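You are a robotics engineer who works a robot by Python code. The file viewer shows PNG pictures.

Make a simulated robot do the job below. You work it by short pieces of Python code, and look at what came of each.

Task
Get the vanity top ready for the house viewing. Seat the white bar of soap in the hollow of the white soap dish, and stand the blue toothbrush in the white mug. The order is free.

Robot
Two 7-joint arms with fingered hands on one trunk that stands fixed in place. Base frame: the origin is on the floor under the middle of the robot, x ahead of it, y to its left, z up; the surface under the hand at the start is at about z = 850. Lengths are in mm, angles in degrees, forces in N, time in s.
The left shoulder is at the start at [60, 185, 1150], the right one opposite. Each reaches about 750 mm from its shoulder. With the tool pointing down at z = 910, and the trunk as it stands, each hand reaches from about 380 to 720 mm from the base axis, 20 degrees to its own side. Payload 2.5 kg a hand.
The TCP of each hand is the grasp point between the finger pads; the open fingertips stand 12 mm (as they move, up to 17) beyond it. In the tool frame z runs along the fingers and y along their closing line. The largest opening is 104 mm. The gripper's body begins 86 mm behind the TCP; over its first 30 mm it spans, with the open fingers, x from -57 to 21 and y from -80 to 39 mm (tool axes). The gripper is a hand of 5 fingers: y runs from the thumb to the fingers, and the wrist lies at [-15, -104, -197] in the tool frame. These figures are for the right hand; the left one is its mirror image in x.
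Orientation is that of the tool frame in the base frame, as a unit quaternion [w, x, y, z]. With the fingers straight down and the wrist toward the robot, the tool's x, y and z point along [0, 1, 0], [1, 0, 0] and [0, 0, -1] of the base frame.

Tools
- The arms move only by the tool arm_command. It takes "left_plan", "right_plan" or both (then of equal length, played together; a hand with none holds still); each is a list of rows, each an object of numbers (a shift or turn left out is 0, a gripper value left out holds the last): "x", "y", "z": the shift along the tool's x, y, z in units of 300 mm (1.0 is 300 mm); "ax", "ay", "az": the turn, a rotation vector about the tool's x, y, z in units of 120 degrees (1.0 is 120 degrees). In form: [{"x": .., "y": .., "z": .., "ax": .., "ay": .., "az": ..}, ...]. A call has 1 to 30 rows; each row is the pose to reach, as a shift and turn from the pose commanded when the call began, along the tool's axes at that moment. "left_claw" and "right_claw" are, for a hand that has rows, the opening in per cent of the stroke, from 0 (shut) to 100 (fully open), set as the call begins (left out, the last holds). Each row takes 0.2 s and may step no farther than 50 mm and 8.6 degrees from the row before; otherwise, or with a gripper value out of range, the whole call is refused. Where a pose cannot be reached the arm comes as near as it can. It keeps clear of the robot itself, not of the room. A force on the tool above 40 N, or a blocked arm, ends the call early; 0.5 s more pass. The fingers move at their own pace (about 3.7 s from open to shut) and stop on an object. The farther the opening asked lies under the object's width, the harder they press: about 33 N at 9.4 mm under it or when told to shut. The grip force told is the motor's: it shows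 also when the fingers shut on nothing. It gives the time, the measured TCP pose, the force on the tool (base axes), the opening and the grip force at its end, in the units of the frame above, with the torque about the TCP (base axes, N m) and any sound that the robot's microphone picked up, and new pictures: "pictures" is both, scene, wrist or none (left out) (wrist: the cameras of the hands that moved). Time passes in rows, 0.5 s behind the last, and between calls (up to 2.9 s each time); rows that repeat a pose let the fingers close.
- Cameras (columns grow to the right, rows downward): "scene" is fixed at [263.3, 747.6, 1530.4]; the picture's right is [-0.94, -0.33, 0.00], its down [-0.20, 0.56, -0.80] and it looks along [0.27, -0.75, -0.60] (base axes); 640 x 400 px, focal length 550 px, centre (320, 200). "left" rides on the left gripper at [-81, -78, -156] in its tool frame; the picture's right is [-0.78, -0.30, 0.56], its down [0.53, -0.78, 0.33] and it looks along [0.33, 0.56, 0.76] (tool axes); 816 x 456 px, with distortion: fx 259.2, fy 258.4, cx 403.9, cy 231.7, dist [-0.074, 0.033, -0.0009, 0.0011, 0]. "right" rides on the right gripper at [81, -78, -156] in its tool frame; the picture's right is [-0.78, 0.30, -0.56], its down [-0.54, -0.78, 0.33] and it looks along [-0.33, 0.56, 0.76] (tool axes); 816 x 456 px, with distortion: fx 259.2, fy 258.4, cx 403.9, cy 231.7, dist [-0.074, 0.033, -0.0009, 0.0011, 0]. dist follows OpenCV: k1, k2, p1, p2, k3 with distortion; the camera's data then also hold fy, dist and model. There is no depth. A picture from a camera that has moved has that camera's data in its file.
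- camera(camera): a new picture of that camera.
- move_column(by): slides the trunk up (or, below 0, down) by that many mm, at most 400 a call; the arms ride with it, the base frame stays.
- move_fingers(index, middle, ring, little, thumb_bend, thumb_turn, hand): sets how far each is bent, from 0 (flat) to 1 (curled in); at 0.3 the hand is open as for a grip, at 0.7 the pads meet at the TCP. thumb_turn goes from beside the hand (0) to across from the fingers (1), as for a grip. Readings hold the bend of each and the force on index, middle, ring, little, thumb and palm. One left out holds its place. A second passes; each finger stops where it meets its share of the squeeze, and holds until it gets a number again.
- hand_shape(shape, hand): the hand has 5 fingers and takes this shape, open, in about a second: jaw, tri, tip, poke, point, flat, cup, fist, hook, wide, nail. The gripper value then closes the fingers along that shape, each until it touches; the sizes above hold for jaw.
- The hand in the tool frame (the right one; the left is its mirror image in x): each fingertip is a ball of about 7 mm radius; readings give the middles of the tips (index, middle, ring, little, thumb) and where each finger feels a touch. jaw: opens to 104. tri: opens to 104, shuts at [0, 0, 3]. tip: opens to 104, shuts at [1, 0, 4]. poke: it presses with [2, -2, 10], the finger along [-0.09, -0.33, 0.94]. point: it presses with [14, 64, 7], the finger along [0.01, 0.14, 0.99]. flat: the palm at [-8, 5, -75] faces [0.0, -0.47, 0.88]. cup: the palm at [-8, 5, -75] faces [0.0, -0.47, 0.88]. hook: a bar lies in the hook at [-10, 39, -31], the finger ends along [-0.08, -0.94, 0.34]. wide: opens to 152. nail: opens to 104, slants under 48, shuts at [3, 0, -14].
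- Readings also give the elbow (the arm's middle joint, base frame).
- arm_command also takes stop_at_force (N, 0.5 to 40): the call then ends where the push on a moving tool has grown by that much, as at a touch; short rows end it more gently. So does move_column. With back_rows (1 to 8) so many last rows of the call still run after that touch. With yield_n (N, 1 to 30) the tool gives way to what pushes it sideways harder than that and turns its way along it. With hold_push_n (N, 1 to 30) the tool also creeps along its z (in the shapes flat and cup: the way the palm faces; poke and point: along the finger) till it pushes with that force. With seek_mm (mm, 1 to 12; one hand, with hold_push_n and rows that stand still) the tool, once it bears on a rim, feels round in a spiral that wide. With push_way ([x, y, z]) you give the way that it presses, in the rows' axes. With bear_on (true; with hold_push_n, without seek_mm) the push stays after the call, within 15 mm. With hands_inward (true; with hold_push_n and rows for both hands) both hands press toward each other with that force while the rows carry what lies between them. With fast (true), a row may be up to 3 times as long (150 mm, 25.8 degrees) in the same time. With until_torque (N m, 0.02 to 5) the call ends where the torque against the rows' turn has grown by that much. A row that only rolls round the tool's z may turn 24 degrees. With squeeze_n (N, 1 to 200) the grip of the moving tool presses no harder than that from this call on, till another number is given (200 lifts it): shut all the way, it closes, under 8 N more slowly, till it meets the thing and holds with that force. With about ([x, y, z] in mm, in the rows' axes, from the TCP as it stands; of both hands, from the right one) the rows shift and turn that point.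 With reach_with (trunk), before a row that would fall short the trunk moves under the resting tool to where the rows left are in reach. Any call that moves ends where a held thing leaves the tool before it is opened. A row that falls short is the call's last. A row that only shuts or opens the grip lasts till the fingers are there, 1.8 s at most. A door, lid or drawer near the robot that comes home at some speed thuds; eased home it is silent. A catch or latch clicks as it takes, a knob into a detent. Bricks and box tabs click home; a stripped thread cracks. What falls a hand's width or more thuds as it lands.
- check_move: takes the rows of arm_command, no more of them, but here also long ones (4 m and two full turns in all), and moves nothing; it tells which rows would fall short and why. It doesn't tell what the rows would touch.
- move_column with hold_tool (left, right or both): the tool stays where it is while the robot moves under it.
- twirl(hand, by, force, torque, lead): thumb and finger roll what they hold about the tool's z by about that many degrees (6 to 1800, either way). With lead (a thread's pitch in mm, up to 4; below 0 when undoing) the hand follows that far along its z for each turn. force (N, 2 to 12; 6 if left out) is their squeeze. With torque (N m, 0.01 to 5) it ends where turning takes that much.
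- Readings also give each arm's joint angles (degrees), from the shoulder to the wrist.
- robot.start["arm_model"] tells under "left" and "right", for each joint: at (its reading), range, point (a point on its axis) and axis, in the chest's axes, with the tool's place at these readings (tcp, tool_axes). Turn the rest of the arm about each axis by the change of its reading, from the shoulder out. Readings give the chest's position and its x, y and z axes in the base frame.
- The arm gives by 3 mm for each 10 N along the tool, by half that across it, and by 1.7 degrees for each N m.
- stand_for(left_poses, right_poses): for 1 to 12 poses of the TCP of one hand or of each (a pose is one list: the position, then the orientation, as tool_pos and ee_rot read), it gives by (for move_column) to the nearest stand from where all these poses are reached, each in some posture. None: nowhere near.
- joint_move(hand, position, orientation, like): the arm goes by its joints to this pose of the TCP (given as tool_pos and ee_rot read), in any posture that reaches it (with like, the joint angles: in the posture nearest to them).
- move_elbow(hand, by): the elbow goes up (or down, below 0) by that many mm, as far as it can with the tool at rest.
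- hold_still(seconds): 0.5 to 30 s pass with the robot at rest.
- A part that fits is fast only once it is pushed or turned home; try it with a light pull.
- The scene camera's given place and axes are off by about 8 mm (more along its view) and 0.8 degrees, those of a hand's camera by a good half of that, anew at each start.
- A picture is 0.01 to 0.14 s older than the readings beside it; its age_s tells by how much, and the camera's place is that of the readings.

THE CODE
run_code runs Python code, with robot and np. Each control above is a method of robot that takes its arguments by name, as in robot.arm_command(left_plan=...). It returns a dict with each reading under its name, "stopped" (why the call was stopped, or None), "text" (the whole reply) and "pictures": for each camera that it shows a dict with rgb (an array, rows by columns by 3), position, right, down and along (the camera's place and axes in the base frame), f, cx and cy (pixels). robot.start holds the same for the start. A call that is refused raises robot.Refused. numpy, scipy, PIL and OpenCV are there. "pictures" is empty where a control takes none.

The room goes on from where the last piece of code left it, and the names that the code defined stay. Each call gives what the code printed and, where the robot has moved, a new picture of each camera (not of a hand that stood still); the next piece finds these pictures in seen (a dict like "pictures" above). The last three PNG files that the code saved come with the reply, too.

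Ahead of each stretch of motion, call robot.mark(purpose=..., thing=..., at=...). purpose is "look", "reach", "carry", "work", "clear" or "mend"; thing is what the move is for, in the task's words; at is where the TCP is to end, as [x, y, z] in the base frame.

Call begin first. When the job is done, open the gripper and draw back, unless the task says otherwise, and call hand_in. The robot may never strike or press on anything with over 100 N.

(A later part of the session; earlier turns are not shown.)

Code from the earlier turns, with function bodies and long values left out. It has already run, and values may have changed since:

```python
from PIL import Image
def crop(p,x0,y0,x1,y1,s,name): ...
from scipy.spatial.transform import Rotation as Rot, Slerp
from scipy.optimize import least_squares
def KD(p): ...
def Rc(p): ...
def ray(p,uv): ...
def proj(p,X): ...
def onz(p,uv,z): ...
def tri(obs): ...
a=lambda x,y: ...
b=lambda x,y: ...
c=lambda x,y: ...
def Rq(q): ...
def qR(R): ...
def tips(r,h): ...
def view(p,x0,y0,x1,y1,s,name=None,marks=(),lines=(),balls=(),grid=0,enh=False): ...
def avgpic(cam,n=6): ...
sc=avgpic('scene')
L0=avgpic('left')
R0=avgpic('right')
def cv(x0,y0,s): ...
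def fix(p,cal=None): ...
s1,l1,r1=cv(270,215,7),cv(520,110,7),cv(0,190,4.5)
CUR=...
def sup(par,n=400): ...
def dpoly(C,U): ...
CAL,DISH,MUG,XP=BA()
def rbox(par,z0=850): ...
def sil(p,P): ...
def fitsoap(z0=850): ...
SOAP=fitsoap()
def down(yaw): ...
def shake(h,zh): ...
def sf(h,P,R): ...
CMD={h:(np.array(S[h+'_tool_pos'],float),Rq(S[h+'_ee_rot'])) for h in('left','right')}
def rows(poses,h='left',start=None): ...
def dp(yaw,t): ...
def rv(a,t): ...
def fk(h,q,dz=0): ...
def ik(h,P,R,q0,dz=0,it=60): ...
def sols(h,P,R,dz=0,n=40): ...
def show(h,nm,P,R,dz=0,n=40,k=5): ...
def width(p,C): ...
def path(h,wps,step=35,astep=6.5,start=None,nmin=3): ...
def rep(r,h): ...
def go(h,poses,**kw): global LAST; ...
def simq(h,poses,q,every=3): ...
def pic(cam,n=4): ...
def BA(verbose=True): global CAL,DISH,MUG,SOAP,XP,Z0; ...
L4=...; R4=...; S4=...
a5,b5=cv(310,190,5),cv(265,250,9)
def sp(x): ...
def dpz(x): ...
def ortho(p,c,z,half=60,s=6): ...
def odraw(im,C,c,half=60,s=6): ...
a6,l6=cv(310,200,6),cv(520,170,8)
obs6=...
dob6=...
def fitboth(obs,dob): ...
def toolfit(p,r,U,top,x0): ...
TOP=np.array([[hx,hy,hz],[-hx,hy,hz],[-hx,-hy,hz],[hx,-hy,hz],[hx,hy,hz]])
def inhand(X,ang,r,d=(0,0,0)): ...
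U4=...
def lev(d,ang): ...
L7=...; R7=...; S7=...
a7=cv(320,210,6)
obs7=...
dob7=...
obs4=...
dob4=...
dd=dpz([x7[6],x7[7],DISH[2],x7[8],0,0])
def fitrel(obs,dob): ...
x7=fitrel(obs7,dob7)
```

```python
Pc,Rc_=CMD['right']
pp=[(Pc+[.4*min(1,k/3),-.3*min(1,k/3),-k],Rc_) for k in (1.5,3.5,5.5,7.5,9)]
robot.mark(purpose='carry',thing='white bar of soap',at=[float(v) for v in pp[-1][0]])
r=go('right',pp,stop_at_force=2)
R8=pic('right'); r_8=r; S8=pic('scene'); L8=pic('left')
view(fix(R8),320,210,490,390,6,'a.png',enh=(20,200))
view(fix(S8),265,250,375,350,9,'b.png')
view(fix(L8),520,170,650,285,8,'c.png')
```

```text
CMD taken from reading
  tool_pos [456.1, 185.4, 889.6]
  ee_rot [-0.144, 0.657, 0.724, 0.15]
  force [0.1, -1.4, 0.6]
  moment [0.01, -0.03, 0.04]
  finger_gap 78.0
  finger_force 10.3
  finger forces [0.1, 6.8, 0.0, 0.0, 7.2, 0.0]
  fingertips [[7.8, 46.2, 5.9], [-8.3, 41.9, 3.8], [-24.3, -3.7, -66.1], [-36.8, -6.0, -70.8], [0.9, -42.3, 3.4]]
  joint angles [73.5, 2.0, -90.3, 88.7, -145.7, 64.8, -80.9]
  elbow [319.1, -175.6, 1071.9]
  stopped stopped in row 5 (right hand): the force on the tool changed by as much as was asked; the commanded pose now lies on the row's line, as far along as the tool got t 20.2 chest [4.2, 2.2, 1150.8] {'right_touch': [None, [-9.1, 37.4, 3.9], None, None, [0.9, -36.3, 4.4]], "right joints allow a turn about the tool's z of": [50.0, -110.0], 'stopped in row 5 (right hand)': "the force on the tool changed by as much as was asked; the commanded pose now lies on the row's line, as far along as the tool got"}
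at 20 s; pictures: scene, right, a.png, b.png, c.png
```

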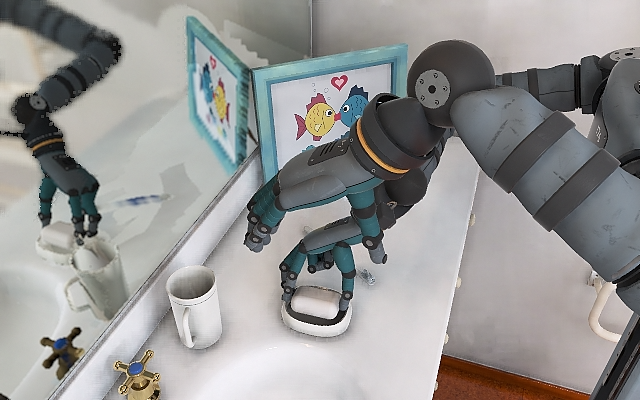

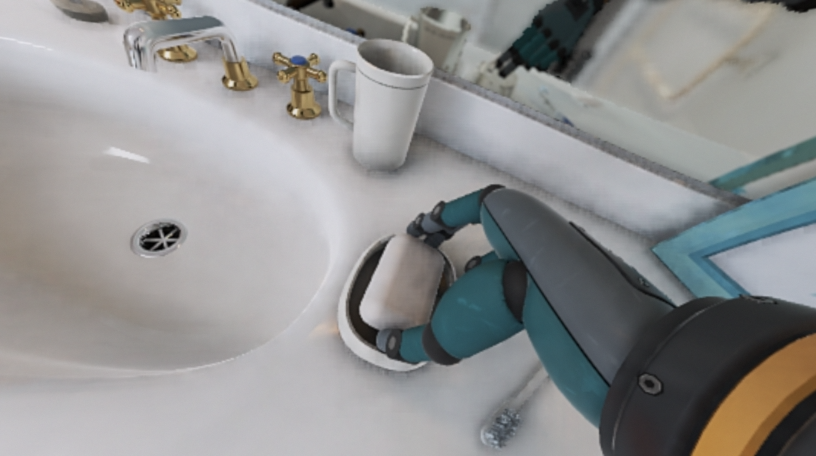

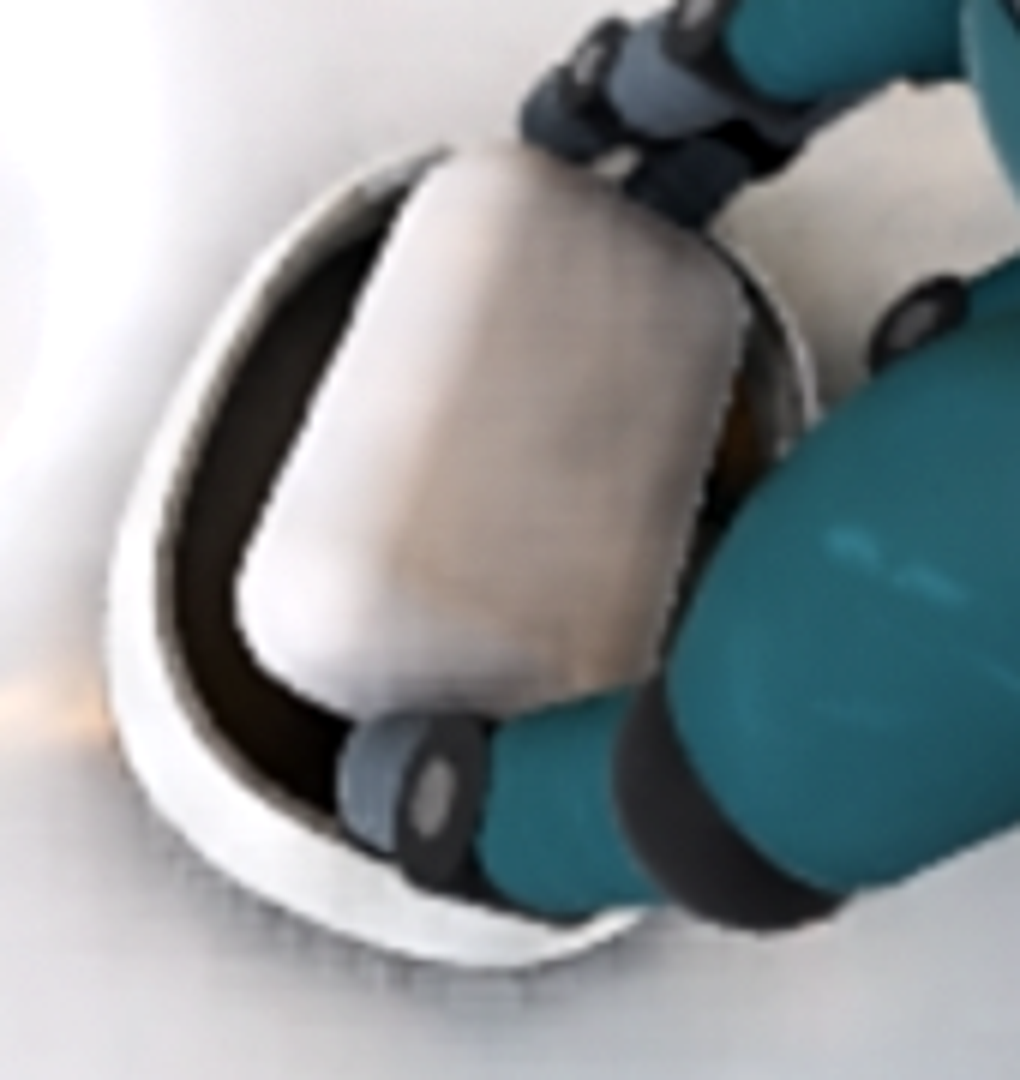

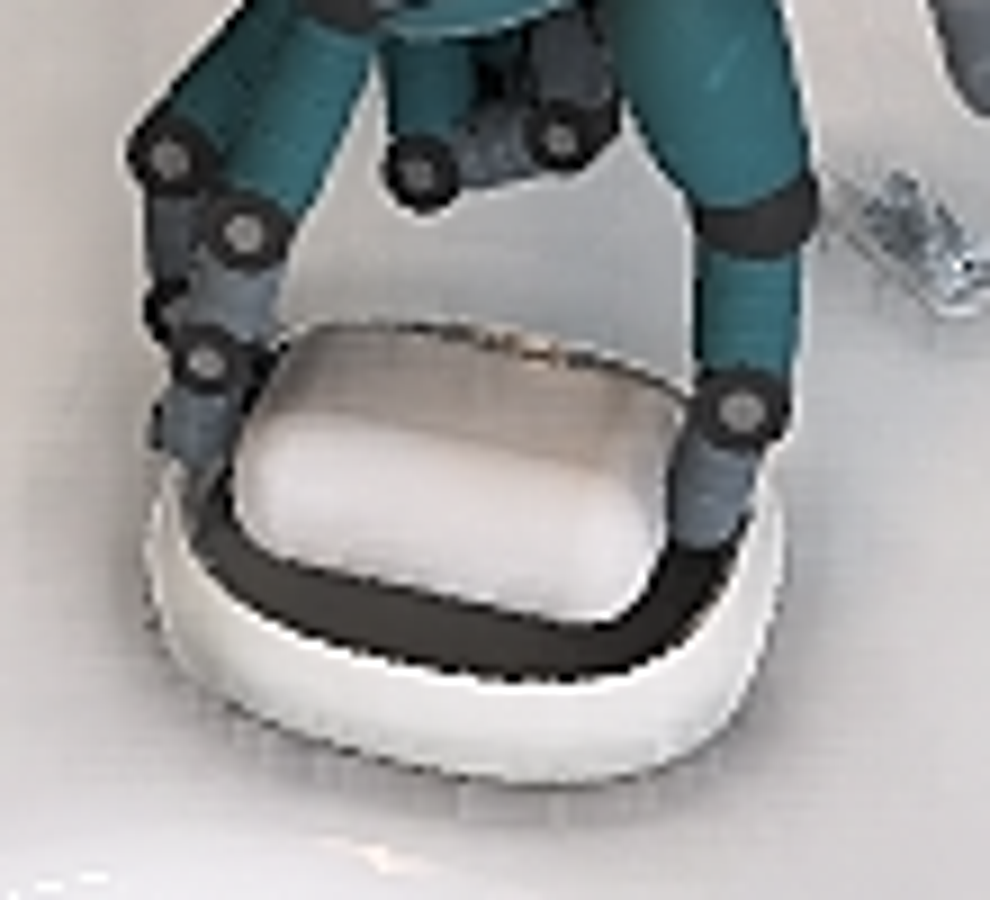

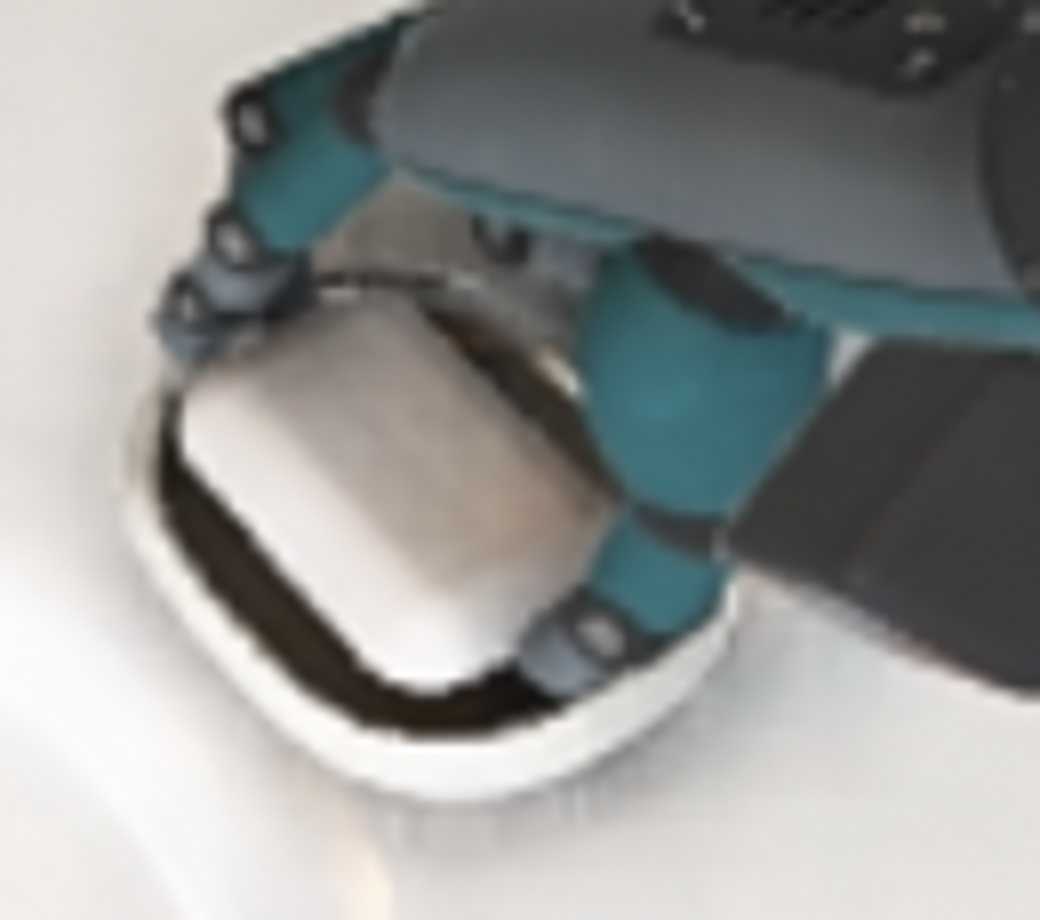

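```python
obs8=[(R8,[a7(*u) for u in [(495,143),(440,163),(400,210),(350,320),(290,465),(236,590),(258,660),(330,712),(672,620),(712,450),(748,325),(730,265),(695,232),(590,180)]]),
(S8,[b5(*u) for u in [(330,326),(450,343),(580,365),(660,388),(665,535),(640,595),(590,625),(450,597),(300,565),(255,545),(232,485),(275,370)]]),
(L8,[l6(*u) for u in [(178,415),(198,465),(290,570),(385,677),(430,693),(505,665),(600,495),(510,395),(430,315),(380,295),(315,305)]])]
dob8=[(R8,[a7(*u) for u in [(400,165),(305,235),(225,345),(172,480),(155,600),(180,705),(245,785),(330,840),(765,290),(805,400)]]),(S8,[b5(*u) for u in [(188,525),(235,598),(330,645),(450,672),(560,683),(650,666),(715,605),(748,520),(450,328),(600,357)]]),(L8,[l6(*u) for u in [(165,400),(158,475),(180,540),(250,628),(330,705),(440,742),(540,717),(370,272),(470,300),(570,395)]])]
x8=fitrel(obs8,dob8)
A=[]
for _ in range(4):
    q=robot.hold_still(seconds=.5); A.append(np.r_[q['right_mean force'],q['right_moment'],q['left_moment']])
with np.printoptions(precision=3): print(np.array(A),'\n',np.mean(A,0))
Image.fromarray(np.vstack([np.hstack([odraw(ortho(p,DISH,DISH[2],s=4),sup(DISH),DISH,s=4) for p in pr]) for pr in ((L0,L7,L8),(R0,R7,R8))])).save('a.png')
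```

```text
[456.6 185.4 881.3   4.    0.6  11.3 456.3 184.4   2.8   0.2  -0.1  -0.   -0.   -0.1   0.2   2.2   1.6   0.2] 18.535670837949496 
 [0.4 0.3 0.7 0.5 1.2 2.  0.3 0.3 1.  0.3 0.3 0.3 0.2 0.3 0.2 0.2 0.4 0.3]
[[ 36.7  27.7  -1.3]
 [ 37.6 -18.8 -10.6]
 [-37.3  26.1  -0.5]
 [-36.4 -20.4  -9.8]] [ 0.2  3.6 -5.5] [101.   89.9  99.2  89.6]
[[-0.46 -0.4  -0.13  0.04  0.04  0.    0.02  0.01 -0.05]
 [-0.42 -0.14  0.14 -0.02  0.01  0.02  0.02 -0.03  0.04]
 [ 0.01 -0.24 -0.07  0.03  0.01  0.03 -0.01  0.03  0.01]
 [-0.32 -0.05 -0.37  0.    0.01  0.03  0.   -0.01 -0.01]] 
 [-0.297 -0.208 -0.107  0.013  0.018  0.02   0.007  0.    -0.003]
at 22 s; pictures: scene, a.png
```

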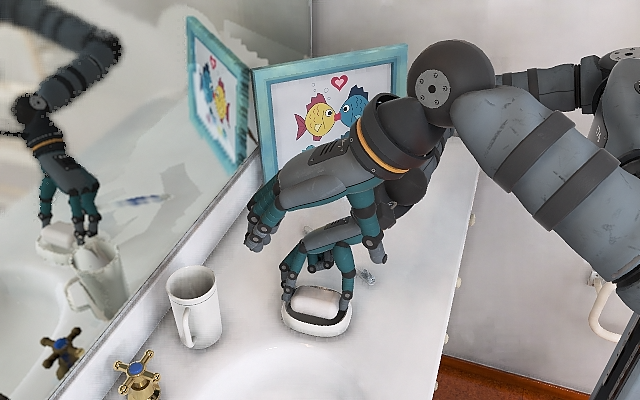

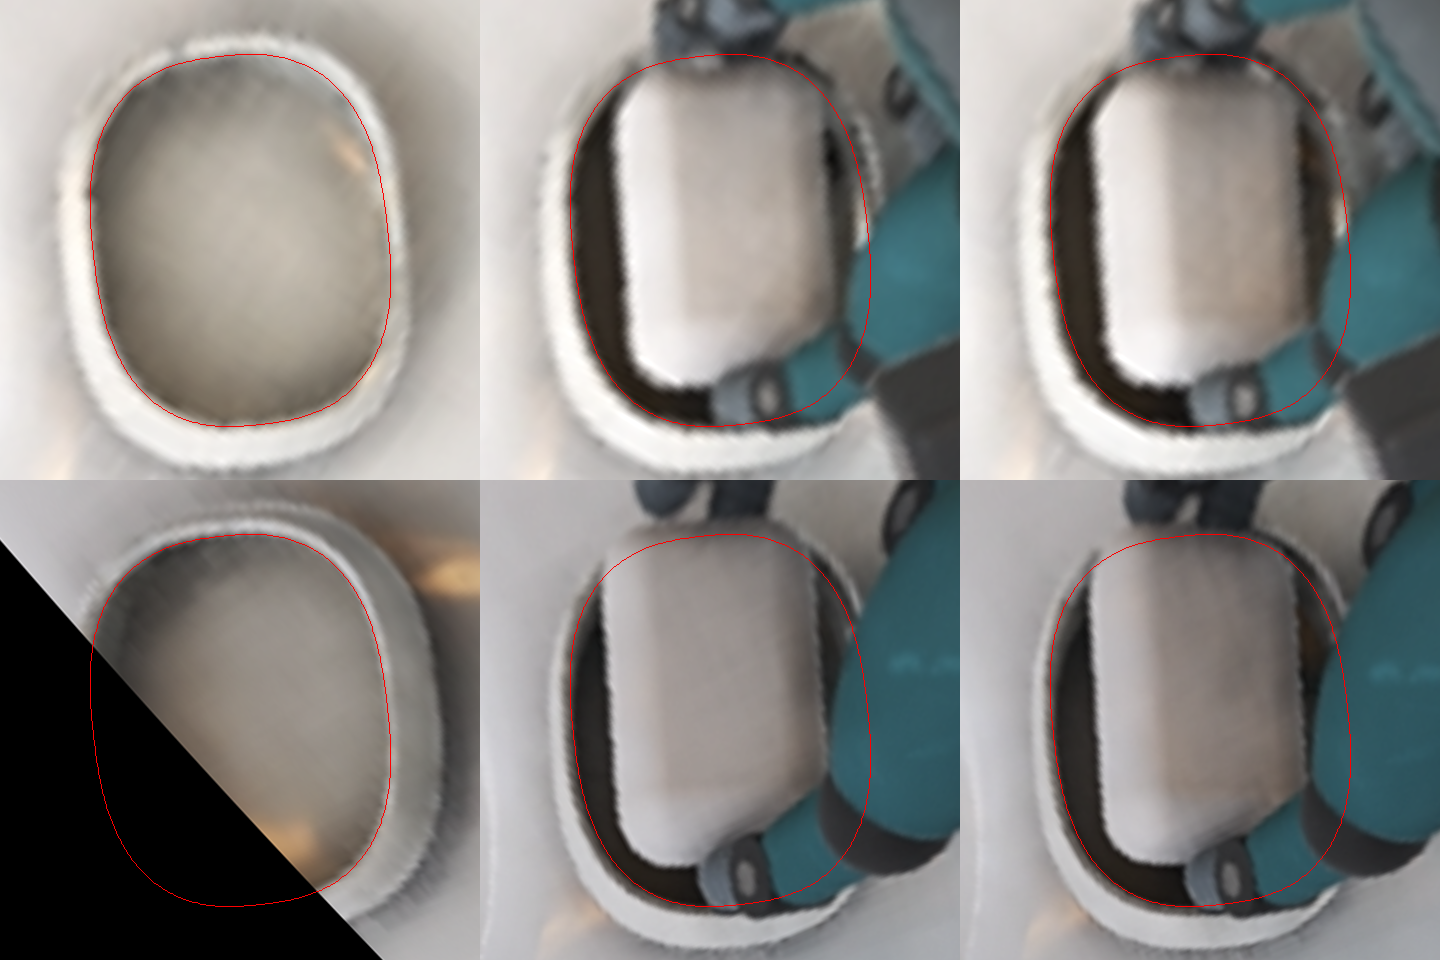

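```python
Pc,Rc_=np.array(r_8['right_tool_pos']),Rq(r_8['right_ee_rot']); CMD['right']=(Pc,Rc_)
axw=np.array([np.cos(np.radians(4)),np.sin(np.radians(4)),0]); C=x8[:3]
pp=[lev([0,0,2.2],0),lev([0,-1.5,2.5],0),lev([0,-3,2.5],-1),lev([0,-3,2],-4),lev([0,-2.8,1],-7),lev([0,-2.5,-.5],-9),lev([0,-2.3,-2],-10)]
robot.mark(purpose='mend',thing='white bar of soap',at=[float(v) for v in pp[-1][0]])
r=go('right',pp,stop_at_force=3)
R9=pic('right'); r_9=r; S9=pic('scene'); L9=pic('left')
view(fix(R9),320,210,490,390,6,'a.png',enh=(20,200))
view(fix(S9),265,250,375,350,9,'b.png')
view(fix(L9),520,170,650,285,8,'c.png')
```

```text
tool_pos [455.3, 184.0, 887.2]
  ee_rot [-0.082, 0.666, 0.736, 0.092]
  force [0.3, -0.4, -1.2]
  moment [-0.04, -0.02, -0.04]
  finger_gap 78.0
  finger_force 9.6
  finger forces [0.0, 6.9, 0.1, 0.0, 6.8, 0.0]
  fingertips [[7.8, 46.2, 5.9], [-8.3, 41.9, 3.8], [-24.3, -3.7, -66.1], [-36.8, -6.0, -70.8], [0.9, -42.3, 3.4]]
  joint angles [77.2, -4.3, -92.3, 83.2, -141.1, 71.9, -85.5]
  elbow [322.4, -145.4, 1091.1]
  stopped None t 24.1 chest [4.5, 2.6, 1150.8] {'right_touch': [None, [-8.9, 37.7, 3.9], None, None, [1.0, -35.8, 4.3]], "right joints allow a turn about the tool's z of": [30.0, -50.0]}
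at 24 s; pictures: scene, right, a.png, b.png, c.png
```

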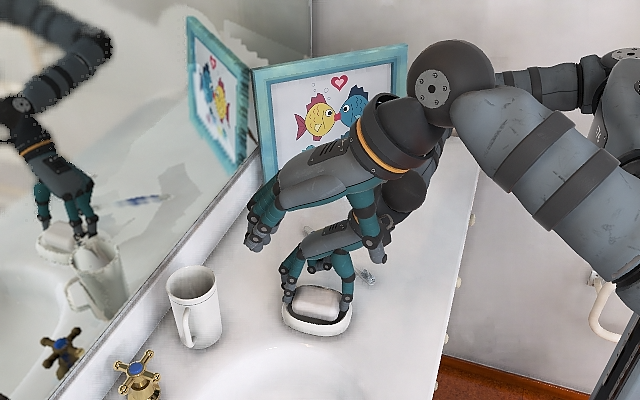

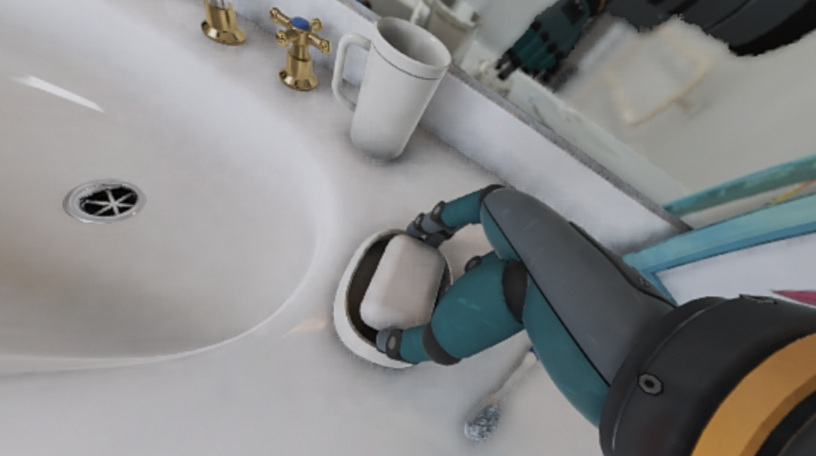

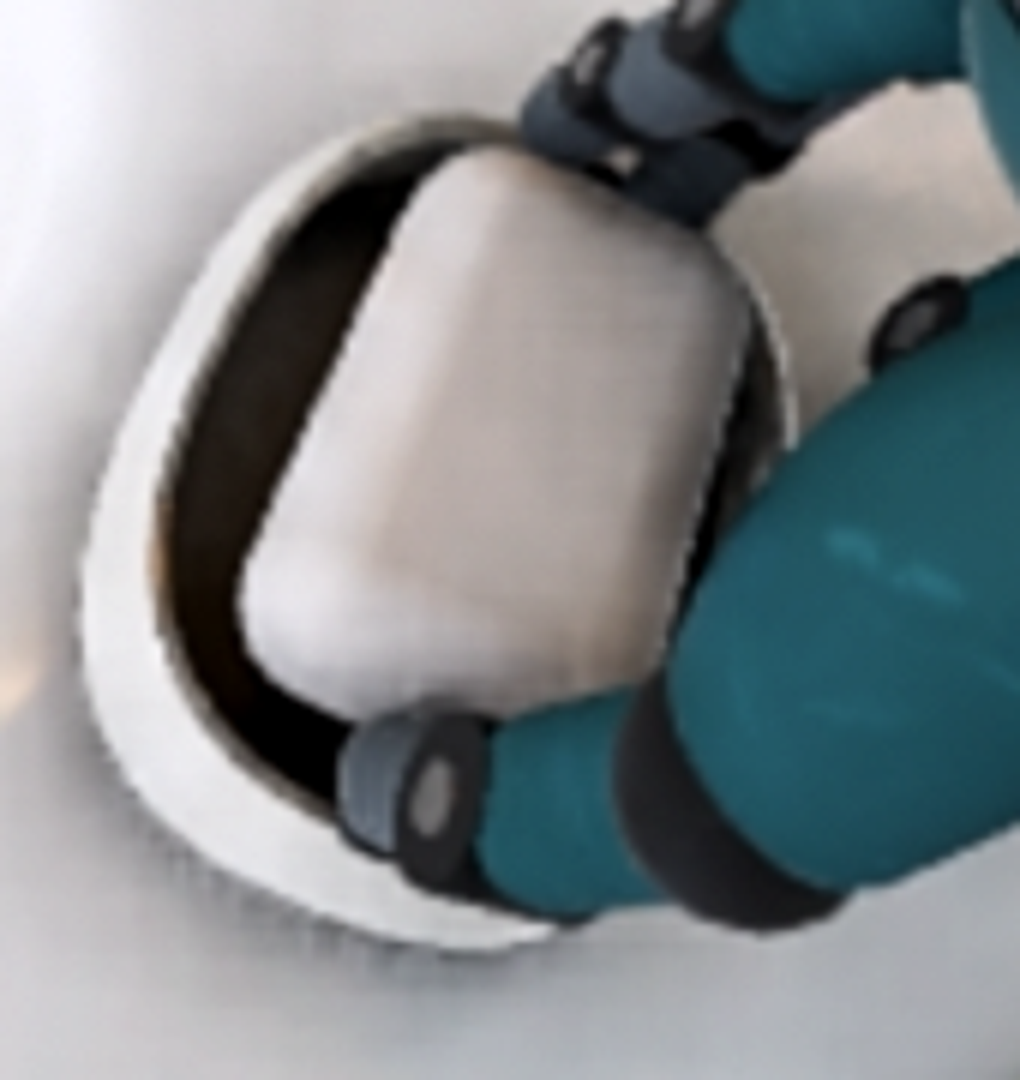

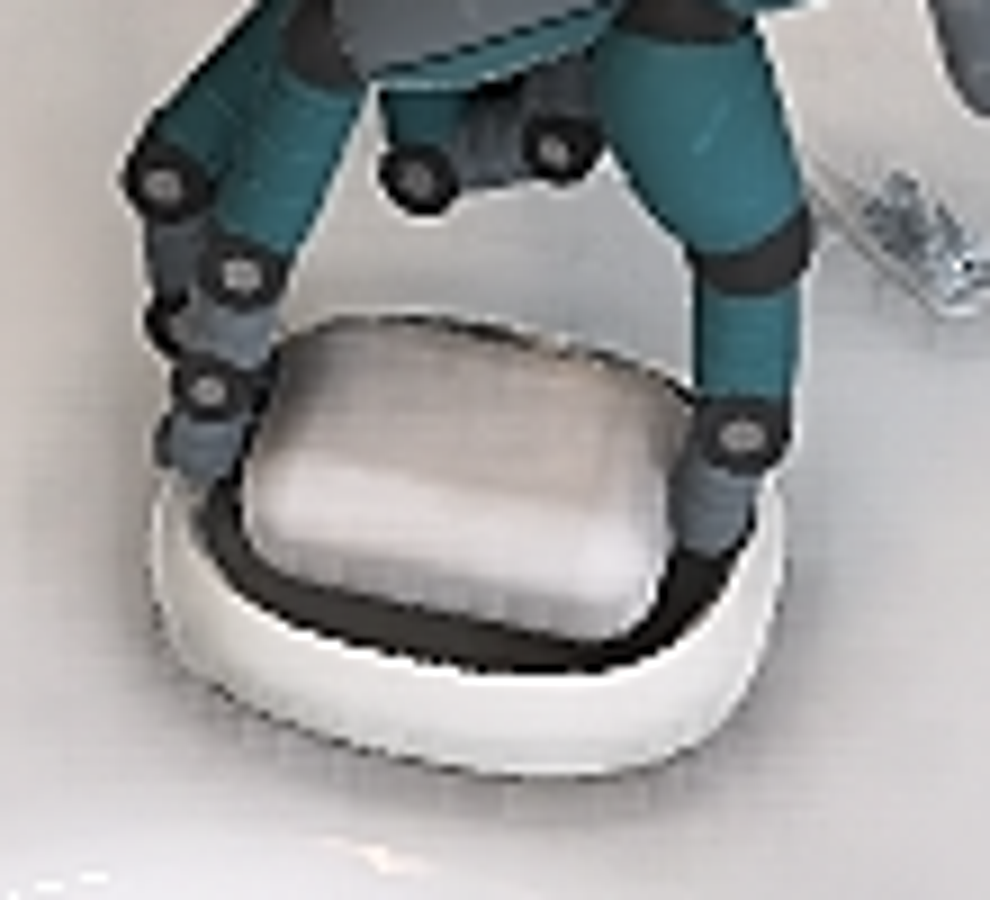

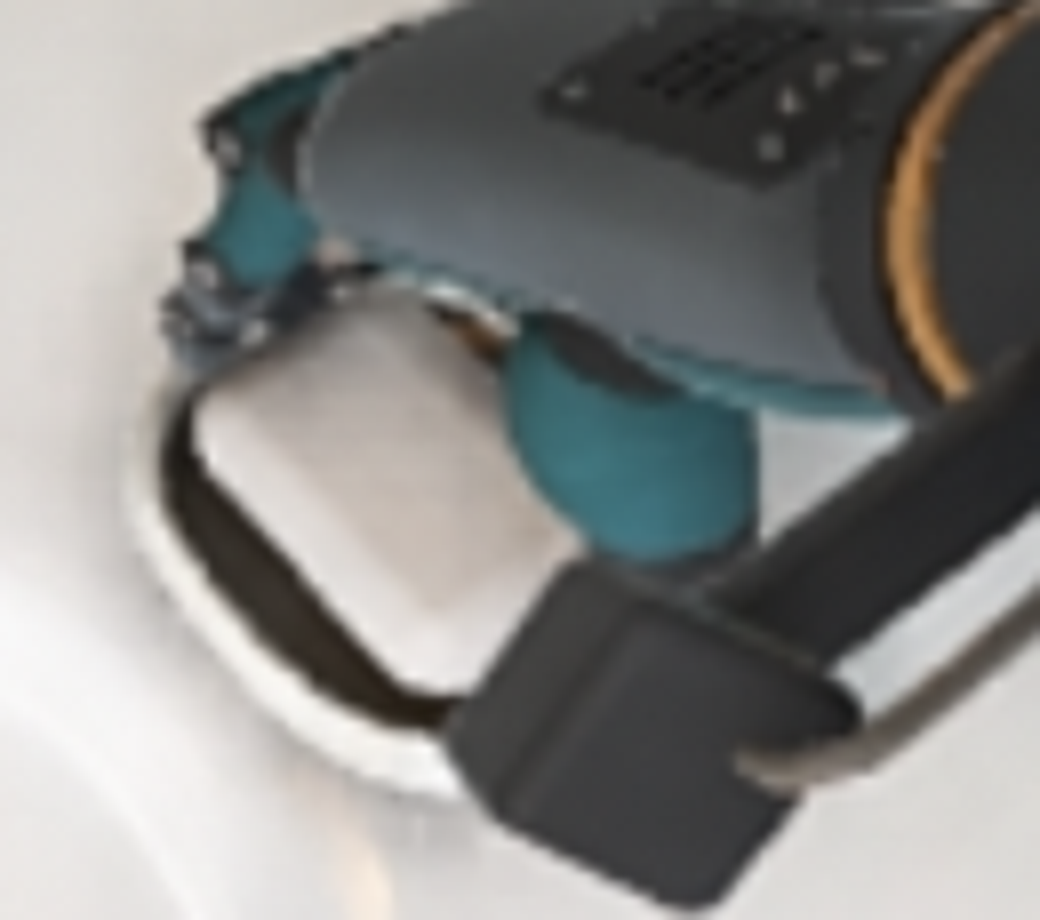

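```python
robot.mark(purpose='clear',thing='white bar of soap',at=[float(v) for v in CMD['right'][0]])
r=go('right',[CMD['right']],right_claw=92)
R10=pic('right'); r_10=r; S10=pic('scene'); L10=pic('left')
exp_=sp([456,183.5,856.8+14,4,0,0])
f=fix(R10); view(f,320,210,490,390,6,'a.png',enh=(20,200),lines=[sil(f,exp_)[1]])
f=fix(S10); view(f,265,250,375,350,9,'b.png',lines=[sil(f,exp_)[1]])
```

```text
tool_pos [455.3, 184.0, 887.7]
  ee_rot [-0.082, 0.666, 0.736, 0.092]
  force [-0.4, 0.5, -0.3]
  moment [-0.01, 0.01, -0.01]
  finger_gap 97.0
  finger_force 0.0
  finger forces [0.0, 0.1, 0.0, 0.0, 0.0, 0.0]
  fingertips [[9.2, 56.5, 4.0], [-8.5, 54.9, 3.6], [-24.9, -6.4, -56.5], [-36.9, -7.7, -63.6], [-0.5, -56.3, 1.3]]
  joint angles [77.2, -4.3, -92.3, 83.2, -141.1, 71.9, -85.5]
  elbow [322.4, -145.4, 1091.1]
  stopped None t 25.6 chest [4.3, 2.4, 1150.8] {'left_mean force': [-0.07, -0.22, 0.12], 'right_mean force': [-0.01, -0.12, -0.24], "right joints allow a turn about the tool's z of": [30.0, -50.0]}
at 26 s; pictures: scene, right, a.png, b.png
```

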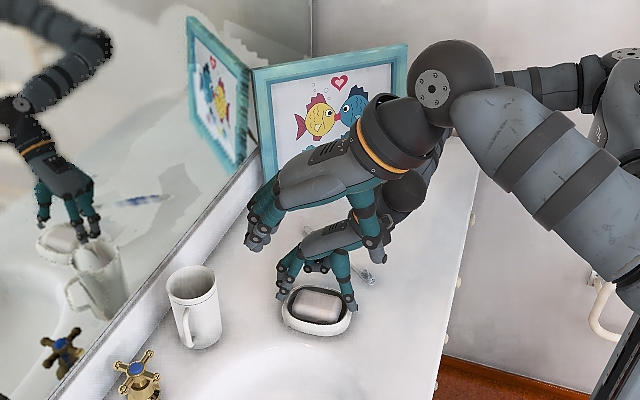

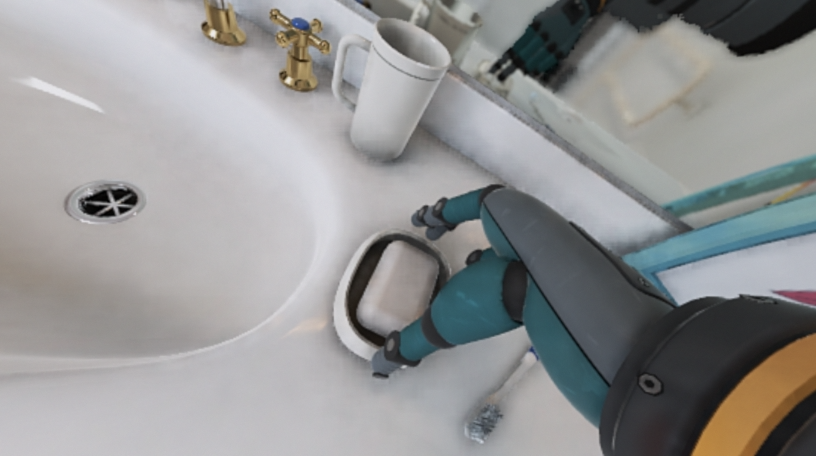

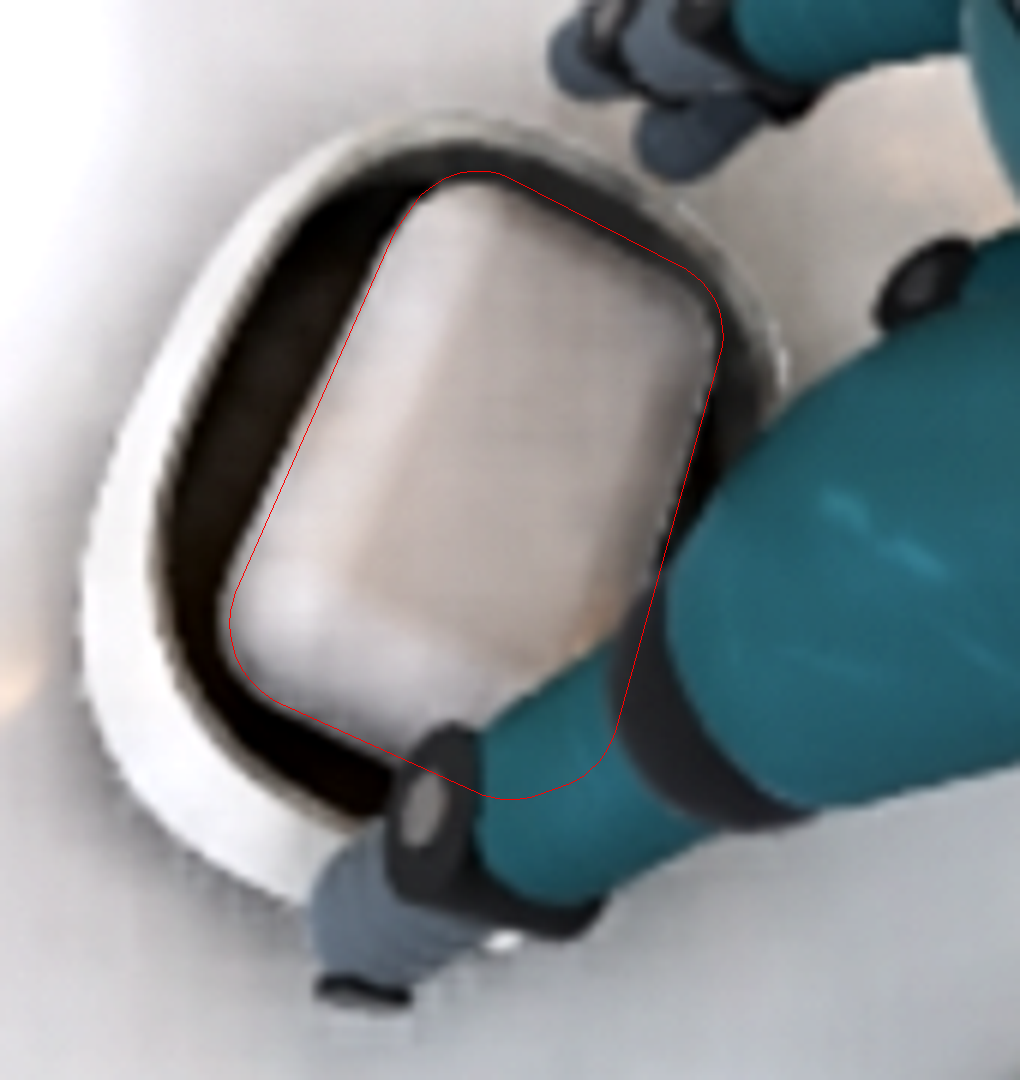

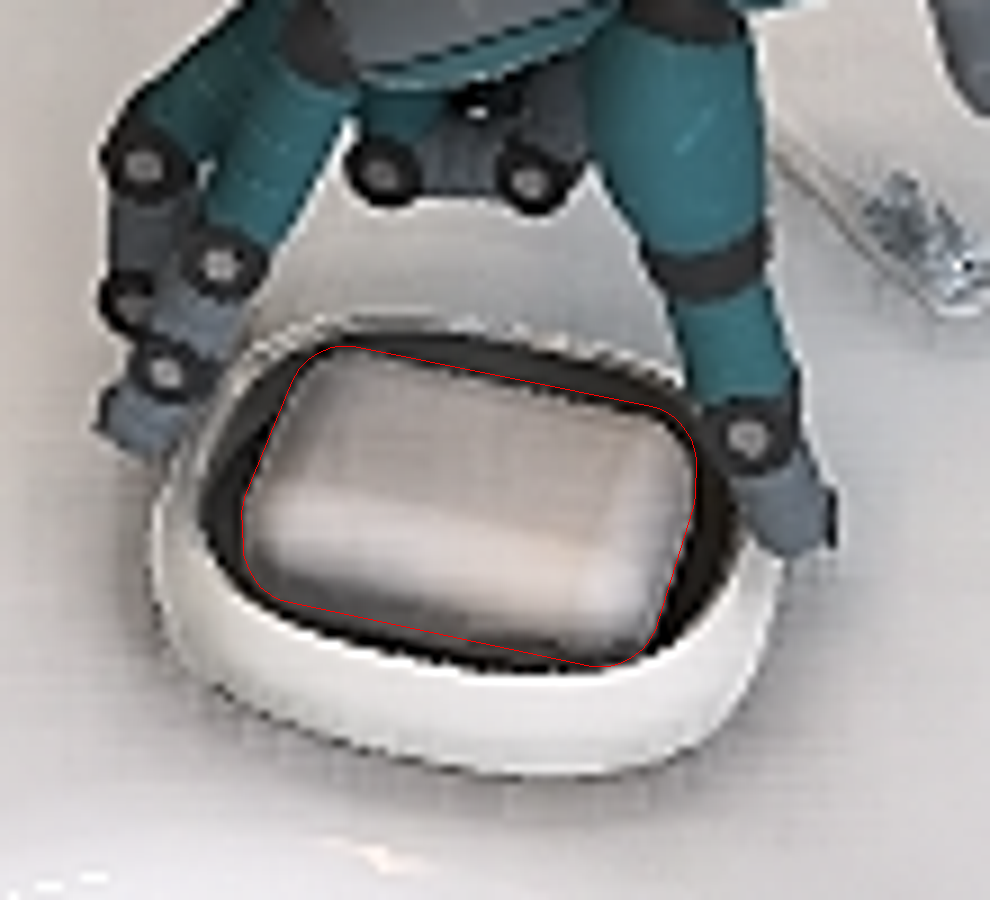

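```python
Rp=down(5)@Rot.from_euler('x',-20,degrees=True).as_matrix(); print(Rp)
Pc,Rc_=CMD['right']
ret=path('right',[(Pc+[0,-8,40],Rc_),((470,60,1040),down(5)),((520,-140,1230),Rp)],step=36)
print(len(ret)); simq('right',ret,r['right_joint angles'],2)
print(robot.check_move(right_plan=rows(ret,'right'))['text'])
qs=np.array(r['left_joint angles'])
qh,ok=ik('left',(474,39,915),down(58.2),[100,3,-118,85,78,-90,137]); print(qh,ok)
for u in np.linspace(0,1,9):
    P,R,pts,_=fk('left',qs+(qh-qs)*u); print(P.round(0),'z',(R[:,2]*100).round(0),'wrist',pts[5].round(0),'elbow',pts[3].round(0))
for wp in ([((396,330,1020),down(5)),((440,190,965),down(30)),((474,39,915),down(58))],[((380,340,1000),down(0)),((440,190,965),down(30)),((474,39,915),down(58))]):
    pl=path('left',wp); print(len(pl),robot.check_move(left_plan=rows(pl))['text'][:200]); simq('left',pl,qs)
```

```text
[[-0.1  0.9  0.3]
 [ 1.   0.1  0. ]
 [ 0.   0.3 -0.9]]
16
[456. 184. 894.] [  78.   -5.  -92.   82. -140.   72.  -87.] True [ 320. -142. 1093.]
[456. 171. 940.] [  83.   -3.  -88.   85. -134.   77.  -90.] True [ 326. -151. 1119.]
[462. 120. 992.] [  91.    3.  -83.   91. -126.   86.  -96.] True [ 330. -178. 1156.]
[ 470.   59. 1041.] [  98.   10.  -80.   94. -118.   93. -104.] True [ 326. -212. 1188.]
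[ 480.    6. 1092.] [ 102.   20.  -76.  101. -117.   94. -109.] True [ 313. -261. 1207.]
[ 492.  -47. 1142.] [ 105.   30.  -72.  103. -115.   93. -116.] True [ 292. -303. 1220.]
[ 507. -100. 1193.] [ 109.   38.  -69.  101. -114.   90. -125.] True [ 270. -335. 1228.]
[ 519. -136. 1226.] [ 111.   42.  -67.   98. -113.   88. -132.] True [ 257. -351. 1232.]
[ 520. -140. 1230.] [ 111.   42.  -66.   97. -113.   88. -133.] True [ 255. -352. 1232.]
every row is in reach
right fingertips at the last pose, as now bent (base frame): [[570.0, -127.0, 1246.0], [571.0, -145.0, 1246.0], [494.0, -168.0, 1282.0], [491.0, -180.0, 1287.0], [465.0, -145.0, 1209.0]]
[ 103.8    3.2 -115.8   84.3   81.1  -93.9  137.1] True
[ 392.  337. 1155.] z [   0.   -0. -100.] wrist [ 287.  352. 1353.] elbow [  68.  436. 1250.]
[ 392.  356. 1093.] z [ -5. -35. -94.] wrist [ 299.  410. 1289.] elbow [  68.  453. 1187.]
[ 407.  324. 1029.] z [-11. -62. -78.] wrist [ 332.  420. 1217.] elbow [  94.  453. 1128.]
[425. 254. 979.] z [-20. -76. -62.] wrist [ 380.  380. 1158.] elbow [ 141.  435. 1086.]
[435. 166. 947.] z [-32. -78. -54.] wrist [ 425.  299. 1126.] elbow [ 198.  402. 1067.]
[431.  85. 925.] z [-41. -71. -57.] wrist [ 450.  197. 1118.] elbow [ 255.  357. 1075.]
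[424.  33. 906.] z [-43. -55. -72.] wrist [ 448.   95. 1120.] elbow [ 299.  302. 1106.]
[434.  20. 896.] z [-31. -30. -90.] wrist [ 428.   12. 1119.] elbow [ 324.  243. 1153.]
[474.  39. 915.] z [   0.   -0. -100.] wrist [ 406.  -42. 1112.] elbow [ 324.  182. 1205.]
17 left hand would fall short: row 11, 12, 13, 14, 15, 16, 17 (row 11: the arm would meet the other arm; short by 10.0 mm and 2.0 degrees; the last pose is in reach with the trunk moved by -50.0 mm; with
[ 396.  340. 1148.] [  4. 110.  24. 106. 103. -76.  24.] True [  70.  436. 1249.]
[ 396.  336. 1061.] [  9.  94.  14. 119.  85. -77.  33.] True [  75.  454. 1176.]
[ 402.  309. 1001.] [ -9. 101.  15. 127.  71. -66.  59.] True [  87.  449. 1202.]
[436. 206. 970.] [-41. 140.  34. 125.  70. -63. 110.] True [ 211.  350. 1300.]
[458. 115. 939.] [-64. 145.  62. 110.  72. -88. 129.] False [ 271.  325. 1242.]
[473.  44. 917.] [-64. 145.  64.  99.  81. -93. 145.] False [ 271.  325. 1243.]
[474.  39. 915.] [-64. 145.  64.  99.  81. -93. 146.] False [ 271.  325. 1243.]
18 left hand would fall short: row 12, 13, 14, 15, 16, 17, 18 (row 12: the arm would meet the other arm; short by 10.0 mm and 2.0 degrees; the last pose is in reach with the trunk moved by -50.0 mm; with
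[ 395.  340. 1148.] [  5. 109.  24. 106. 103. -77.  24.] True [  69.  437. 1247.]
[ 382.  340. 1055.] [ 14.  78.  18. 120.  78. -92.  26.] True [  90.  451. 1107.]
[382. 335. 993.] [  4.  66.  22. 127.  64. -92.  28.] True [  85.  435. 1048.]
[422. 242. 975.] [  45.   54.  -31.  129.   43. -109.   64.] True [ 190.  397. 1044.]
[453. 144. 952.] [  78.   37.  -76.  115.   48. -113.  104.] True [ 283.  330. 1106.]
[471.  59. 923.] [  85.   14.  -90.   91.   56. -113.  127.] True [ 325.  228. 1126.]
[474.  39. 915.] [  85.    8.  -91.   84.   57. -113.  130.] True [ 328.  202. 1124.]
at 26 s; pictures: scene
```

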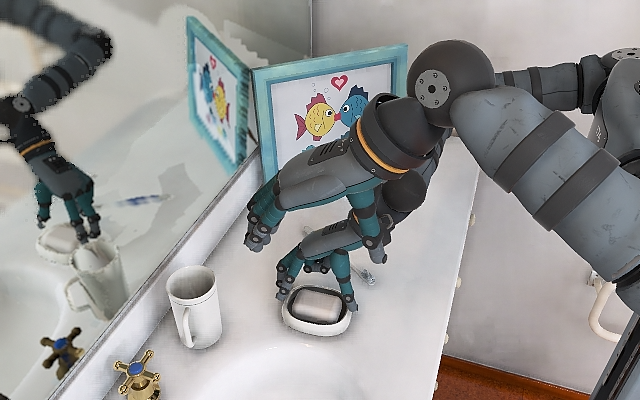

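```python
B0,B1=XP['blue0'],XP['blue1']; bd=B1-B0; bd[2]=0; bd/=np.linalg.norm(bd); YB=np.degrees(np.arctan2(bd[1],bd[0]))-90; print(YB)
TAIL=tri([(fix(sc),s1(243,82)),(fix(L0),l1(932,104)),(fix(R0),r1(1185,362))]); print('tail',TAIL,(B1-TAIL[0])@bd)
Rp=down(15)@Rot.from_euler('x',-10,degrees=True).as_matrix()
ret=path('right',[(Pc+[0,-8,40],Rc_),((470,60,1040),down(8)),((520,-140,1230),Rp)],step=36)
HOV=(np.array([472.,40.5,882]),down(YB))
pl=path('left',[((380,340,1010),down(0)),((440,190,960),down(30)),HOV],step=30)
n=max(len(pl),len(ret)); print(len(pl),len(ret)); ret2=ret+[ret[-1]]*(n-len(ret))
print(robot.check_move(left_plan=rows(pl),right_plan=rows(ret2,'right'))['text'])
simq('left',pl,qs,2)
def body(h,P,R):
    m=1 if h=='right' else -1
    return np.array([[0,60,0],[0,-60,0],[-15*m,0,-90],[-15*m,-60,-140],[-15*m,-104,-197],[81*m,-78,-156]])@R.T+P
print([int(np.linalg.norm(body('left',*u)[:,None]-body('right',*v)[None],axis=2).min()) for u,v in zip(pl,ret2)])
later=[((472,40.5,840),down(YB)),((475,50,900),down(YB)),((510,110,990),dp(38,25)),((560,200,1070),dp(8,55)),((618,292,1080),dp(-20,80)),((614,281,975),dp(-20,80))]
print(robot.check_move(left_plan=rows(pl+later),right_plan=rows(ret2+[ret[-1]]*len(later),'right'))['text'])
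```

```text
57.835753666892714
tail (array([548.3,  -8.6, 855.1]), array([0.1, 0.1, 0.2])) 94.35351416047092
21 16
every row is in reach
left fingertips at the last pose, as now bent (base frame): [[507.0, 85.0, 880.0], [493.0, 95.0, 879.0], [479.0, 105.0, 883.0], [465.0, 110.0, 902.0], [439.0, -11.0, 881.0]]
right fingertips at the last pose, as now bent (base frame): [[569.0, -118.0, 1236.0], [572.0, -136.0, 1236.0], [508.0, -169.0, 1286.0], [508.0, -181.0, 1291.0], [464.0, -155.0, 1219.0]]
[ 395.  340. 1149.] [  5. 109.  24. 106. 104. -77.  23.] True [  69.  437. 1248.]
[ 386.  340. 1104.] [ 11.  98.  18. 114.  94. -80.  27.] True [  69.  451. 1197.]
[ 381.  340. 1046.] [ 13.  75.  20. 122.  76. -93.  26.] True [  92.  448. 1092.]
[ 380.  340. 1009.] [  6.  67.  24. 124.  69. -93.  23.] True [  87.  437. 1055.]
[393. 312. 990.] [ 15.  72.   4. 129.  60. -91.  44.] True [ 101.  441. 1073.]
[417. 253. 977.] [  43.   57.  -27.  130.   46. -106.   61.] True [ 176.  407. 1049.]
[439. 194. 961.] [  60.   46.  -53.  124.   40. -113.   82.] True [ 237.  369. 1062.]
[452. 146. 941.] [  74.   37.  -74.  115.   44. -113.  103.] True [ 279.  332. 1092.]
[462.  99. 916.] [  79.   24.  -84.  103.   48. -113.  117.] True [ 309.  279. 1102.]
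[470.  56. 892.] [  79.   12.  -88.   90.   50. -113.  126.] True [ 322.  223. 1096.]
[472.  40. 882.] [  78.    8.  -89.   84.   50. -113.  128.] True [ 323.  203. 1091.]
[154, 141, 139, 133, 120, 132, 155, 172, 184, 195, 210, 211, 213, 220, 221, 213, 204, 200, 199, 193, 191]
every row is in reach
left fingertips at the last pose, as now bent (base frame): [[668.0, 262.0, 970.0], [670.0, 265.0, 986.0], [671.0, 264.0, 1004.0], [662.0, 250.0, 1022.0], [558.0, 302.0, 976.0]]
right fingertips at the last pose, as now bent (base frame): [[569.0, -118.0, 1236.0], [572.0, -136.0, 1236.0], [508.0, -169.0, 1286.0], [508.0, -181.0, 1291.0], [464.0, -155.0, 1219.0]]
at 26 s; pictures: scene
```

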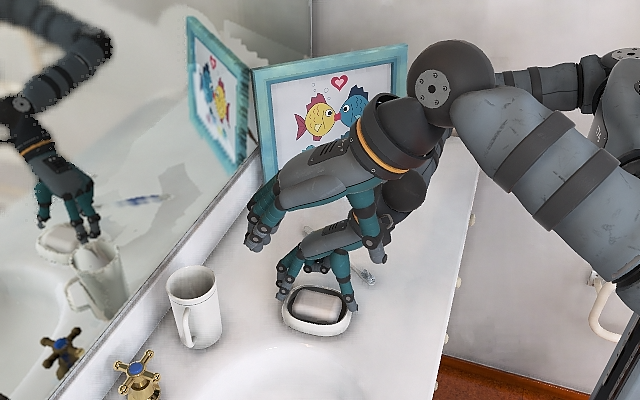

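```python
robot.mark(purpose='reach',thing='blue toothbrush',at=[472,40,840])
r=robot.hand_shape(shape='nail',hand='left'); rep(r,'left')
r=robot.arm_command(left_plan=rows(pl),right_plan=rows(ret2,'right'),left_claw=28); LAST=r
rep(r,'left'); rep(r,'right')
CMD['left']=pl[-1]; CMD['right']=ret[-1]
```

```text
tool_pos [396.8, 339.3, 1155.2]
  ee_rot [0.0, 0.707, 0.707, -0.002]
  force [-0.1, 0.7, 0.7]
  moment [0.0, -0.01, -0.03]
  finger_gap 97.5
  finger_force 0.1
  finger forces [0.0, 0.0, 0.1, 0.0, 0.0, 0.0]
  fingertips [[0.1, 57.8, 2.2], [8.5, -3.4, -44.6], [25.1, -7.2, -53.2], [36.5, -10.5, -55.9], [0.6, -58.9, 2.4]]
  joint angles [5.4, 110.0, 24.7, 106.0, 104.2, -77.5, 23.9]
  elbow [69.2, 434.4, 1251.6]
  stopped None t 26.5 chest [4.3, 2.4, 1150.8] {}
  tool_pos [470.3, 38.9, 883.4]
  ee_rot [-0.001, 0.276, 0.961, 0.0]
  force [0.0, 0.6, -0.3]
  moment [0.0, -0.01, 0.0]
  finger_gap 29.1
  finger_force 0.1
  finger forces [0.0, 0.1, 0.0, 0.0, 0.0, 0.0]
  fingertips [[-2.0, 21.8, -13.9], [8.7, -4.1, -46.9], [25.4, -6.5, -55.7], [36.8, -7.8, -62.7], [-2.2, -22.6, -14.1]]
  joint angles [79.3, 8.2, -91.2, 85.6, 52.6, -112.4, 131.2]
  elbow [324.1, 205.2, 1100.5]
  stopped None t 32.4 chest [4.7, -0.8, 1151.7] {"left joints allow a turn about the tool's z of": [210.0, -70.0], "right joints allow a turn about the tool's z of": [100.0, -10.0]}
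  tool_pos [518.0, -139.1, 1231.5]
  ee_rot [0.052, 0.608, 0.789, 0.071]
  force [-0.8, 0.1, -0.9]
  moment [0.0, -0.01, -0.01]
  finger_gap 94.3
  finger_force 0.1
  finger forces [0.0, 0.0, 0.0, 0.1, 0.0, 0.0]
  fingertips [[9.1, 55.2, 4.1], [-8.5, 54.9, 3.6], [-25.0, -7.0, -55.7], [-35.7, -8.3, -61.8], [-0.3, -55.1, 3.4]]
  joint angles [111.4, 38.8, -63.6, 85.4, -101.9, 90.9, -148.9]
  elbow [265.8, -342.2, 1240.8]
  stopped None t 32.4 chest [4.7, -0.8, 1151.7] {"left joints allow a turn about the tool's z of": [210.0, -70.0], "right joints allow a turn about the tool's z of": [100.0, -10.0]}
at 32 s; pictures: scene, right, left
```

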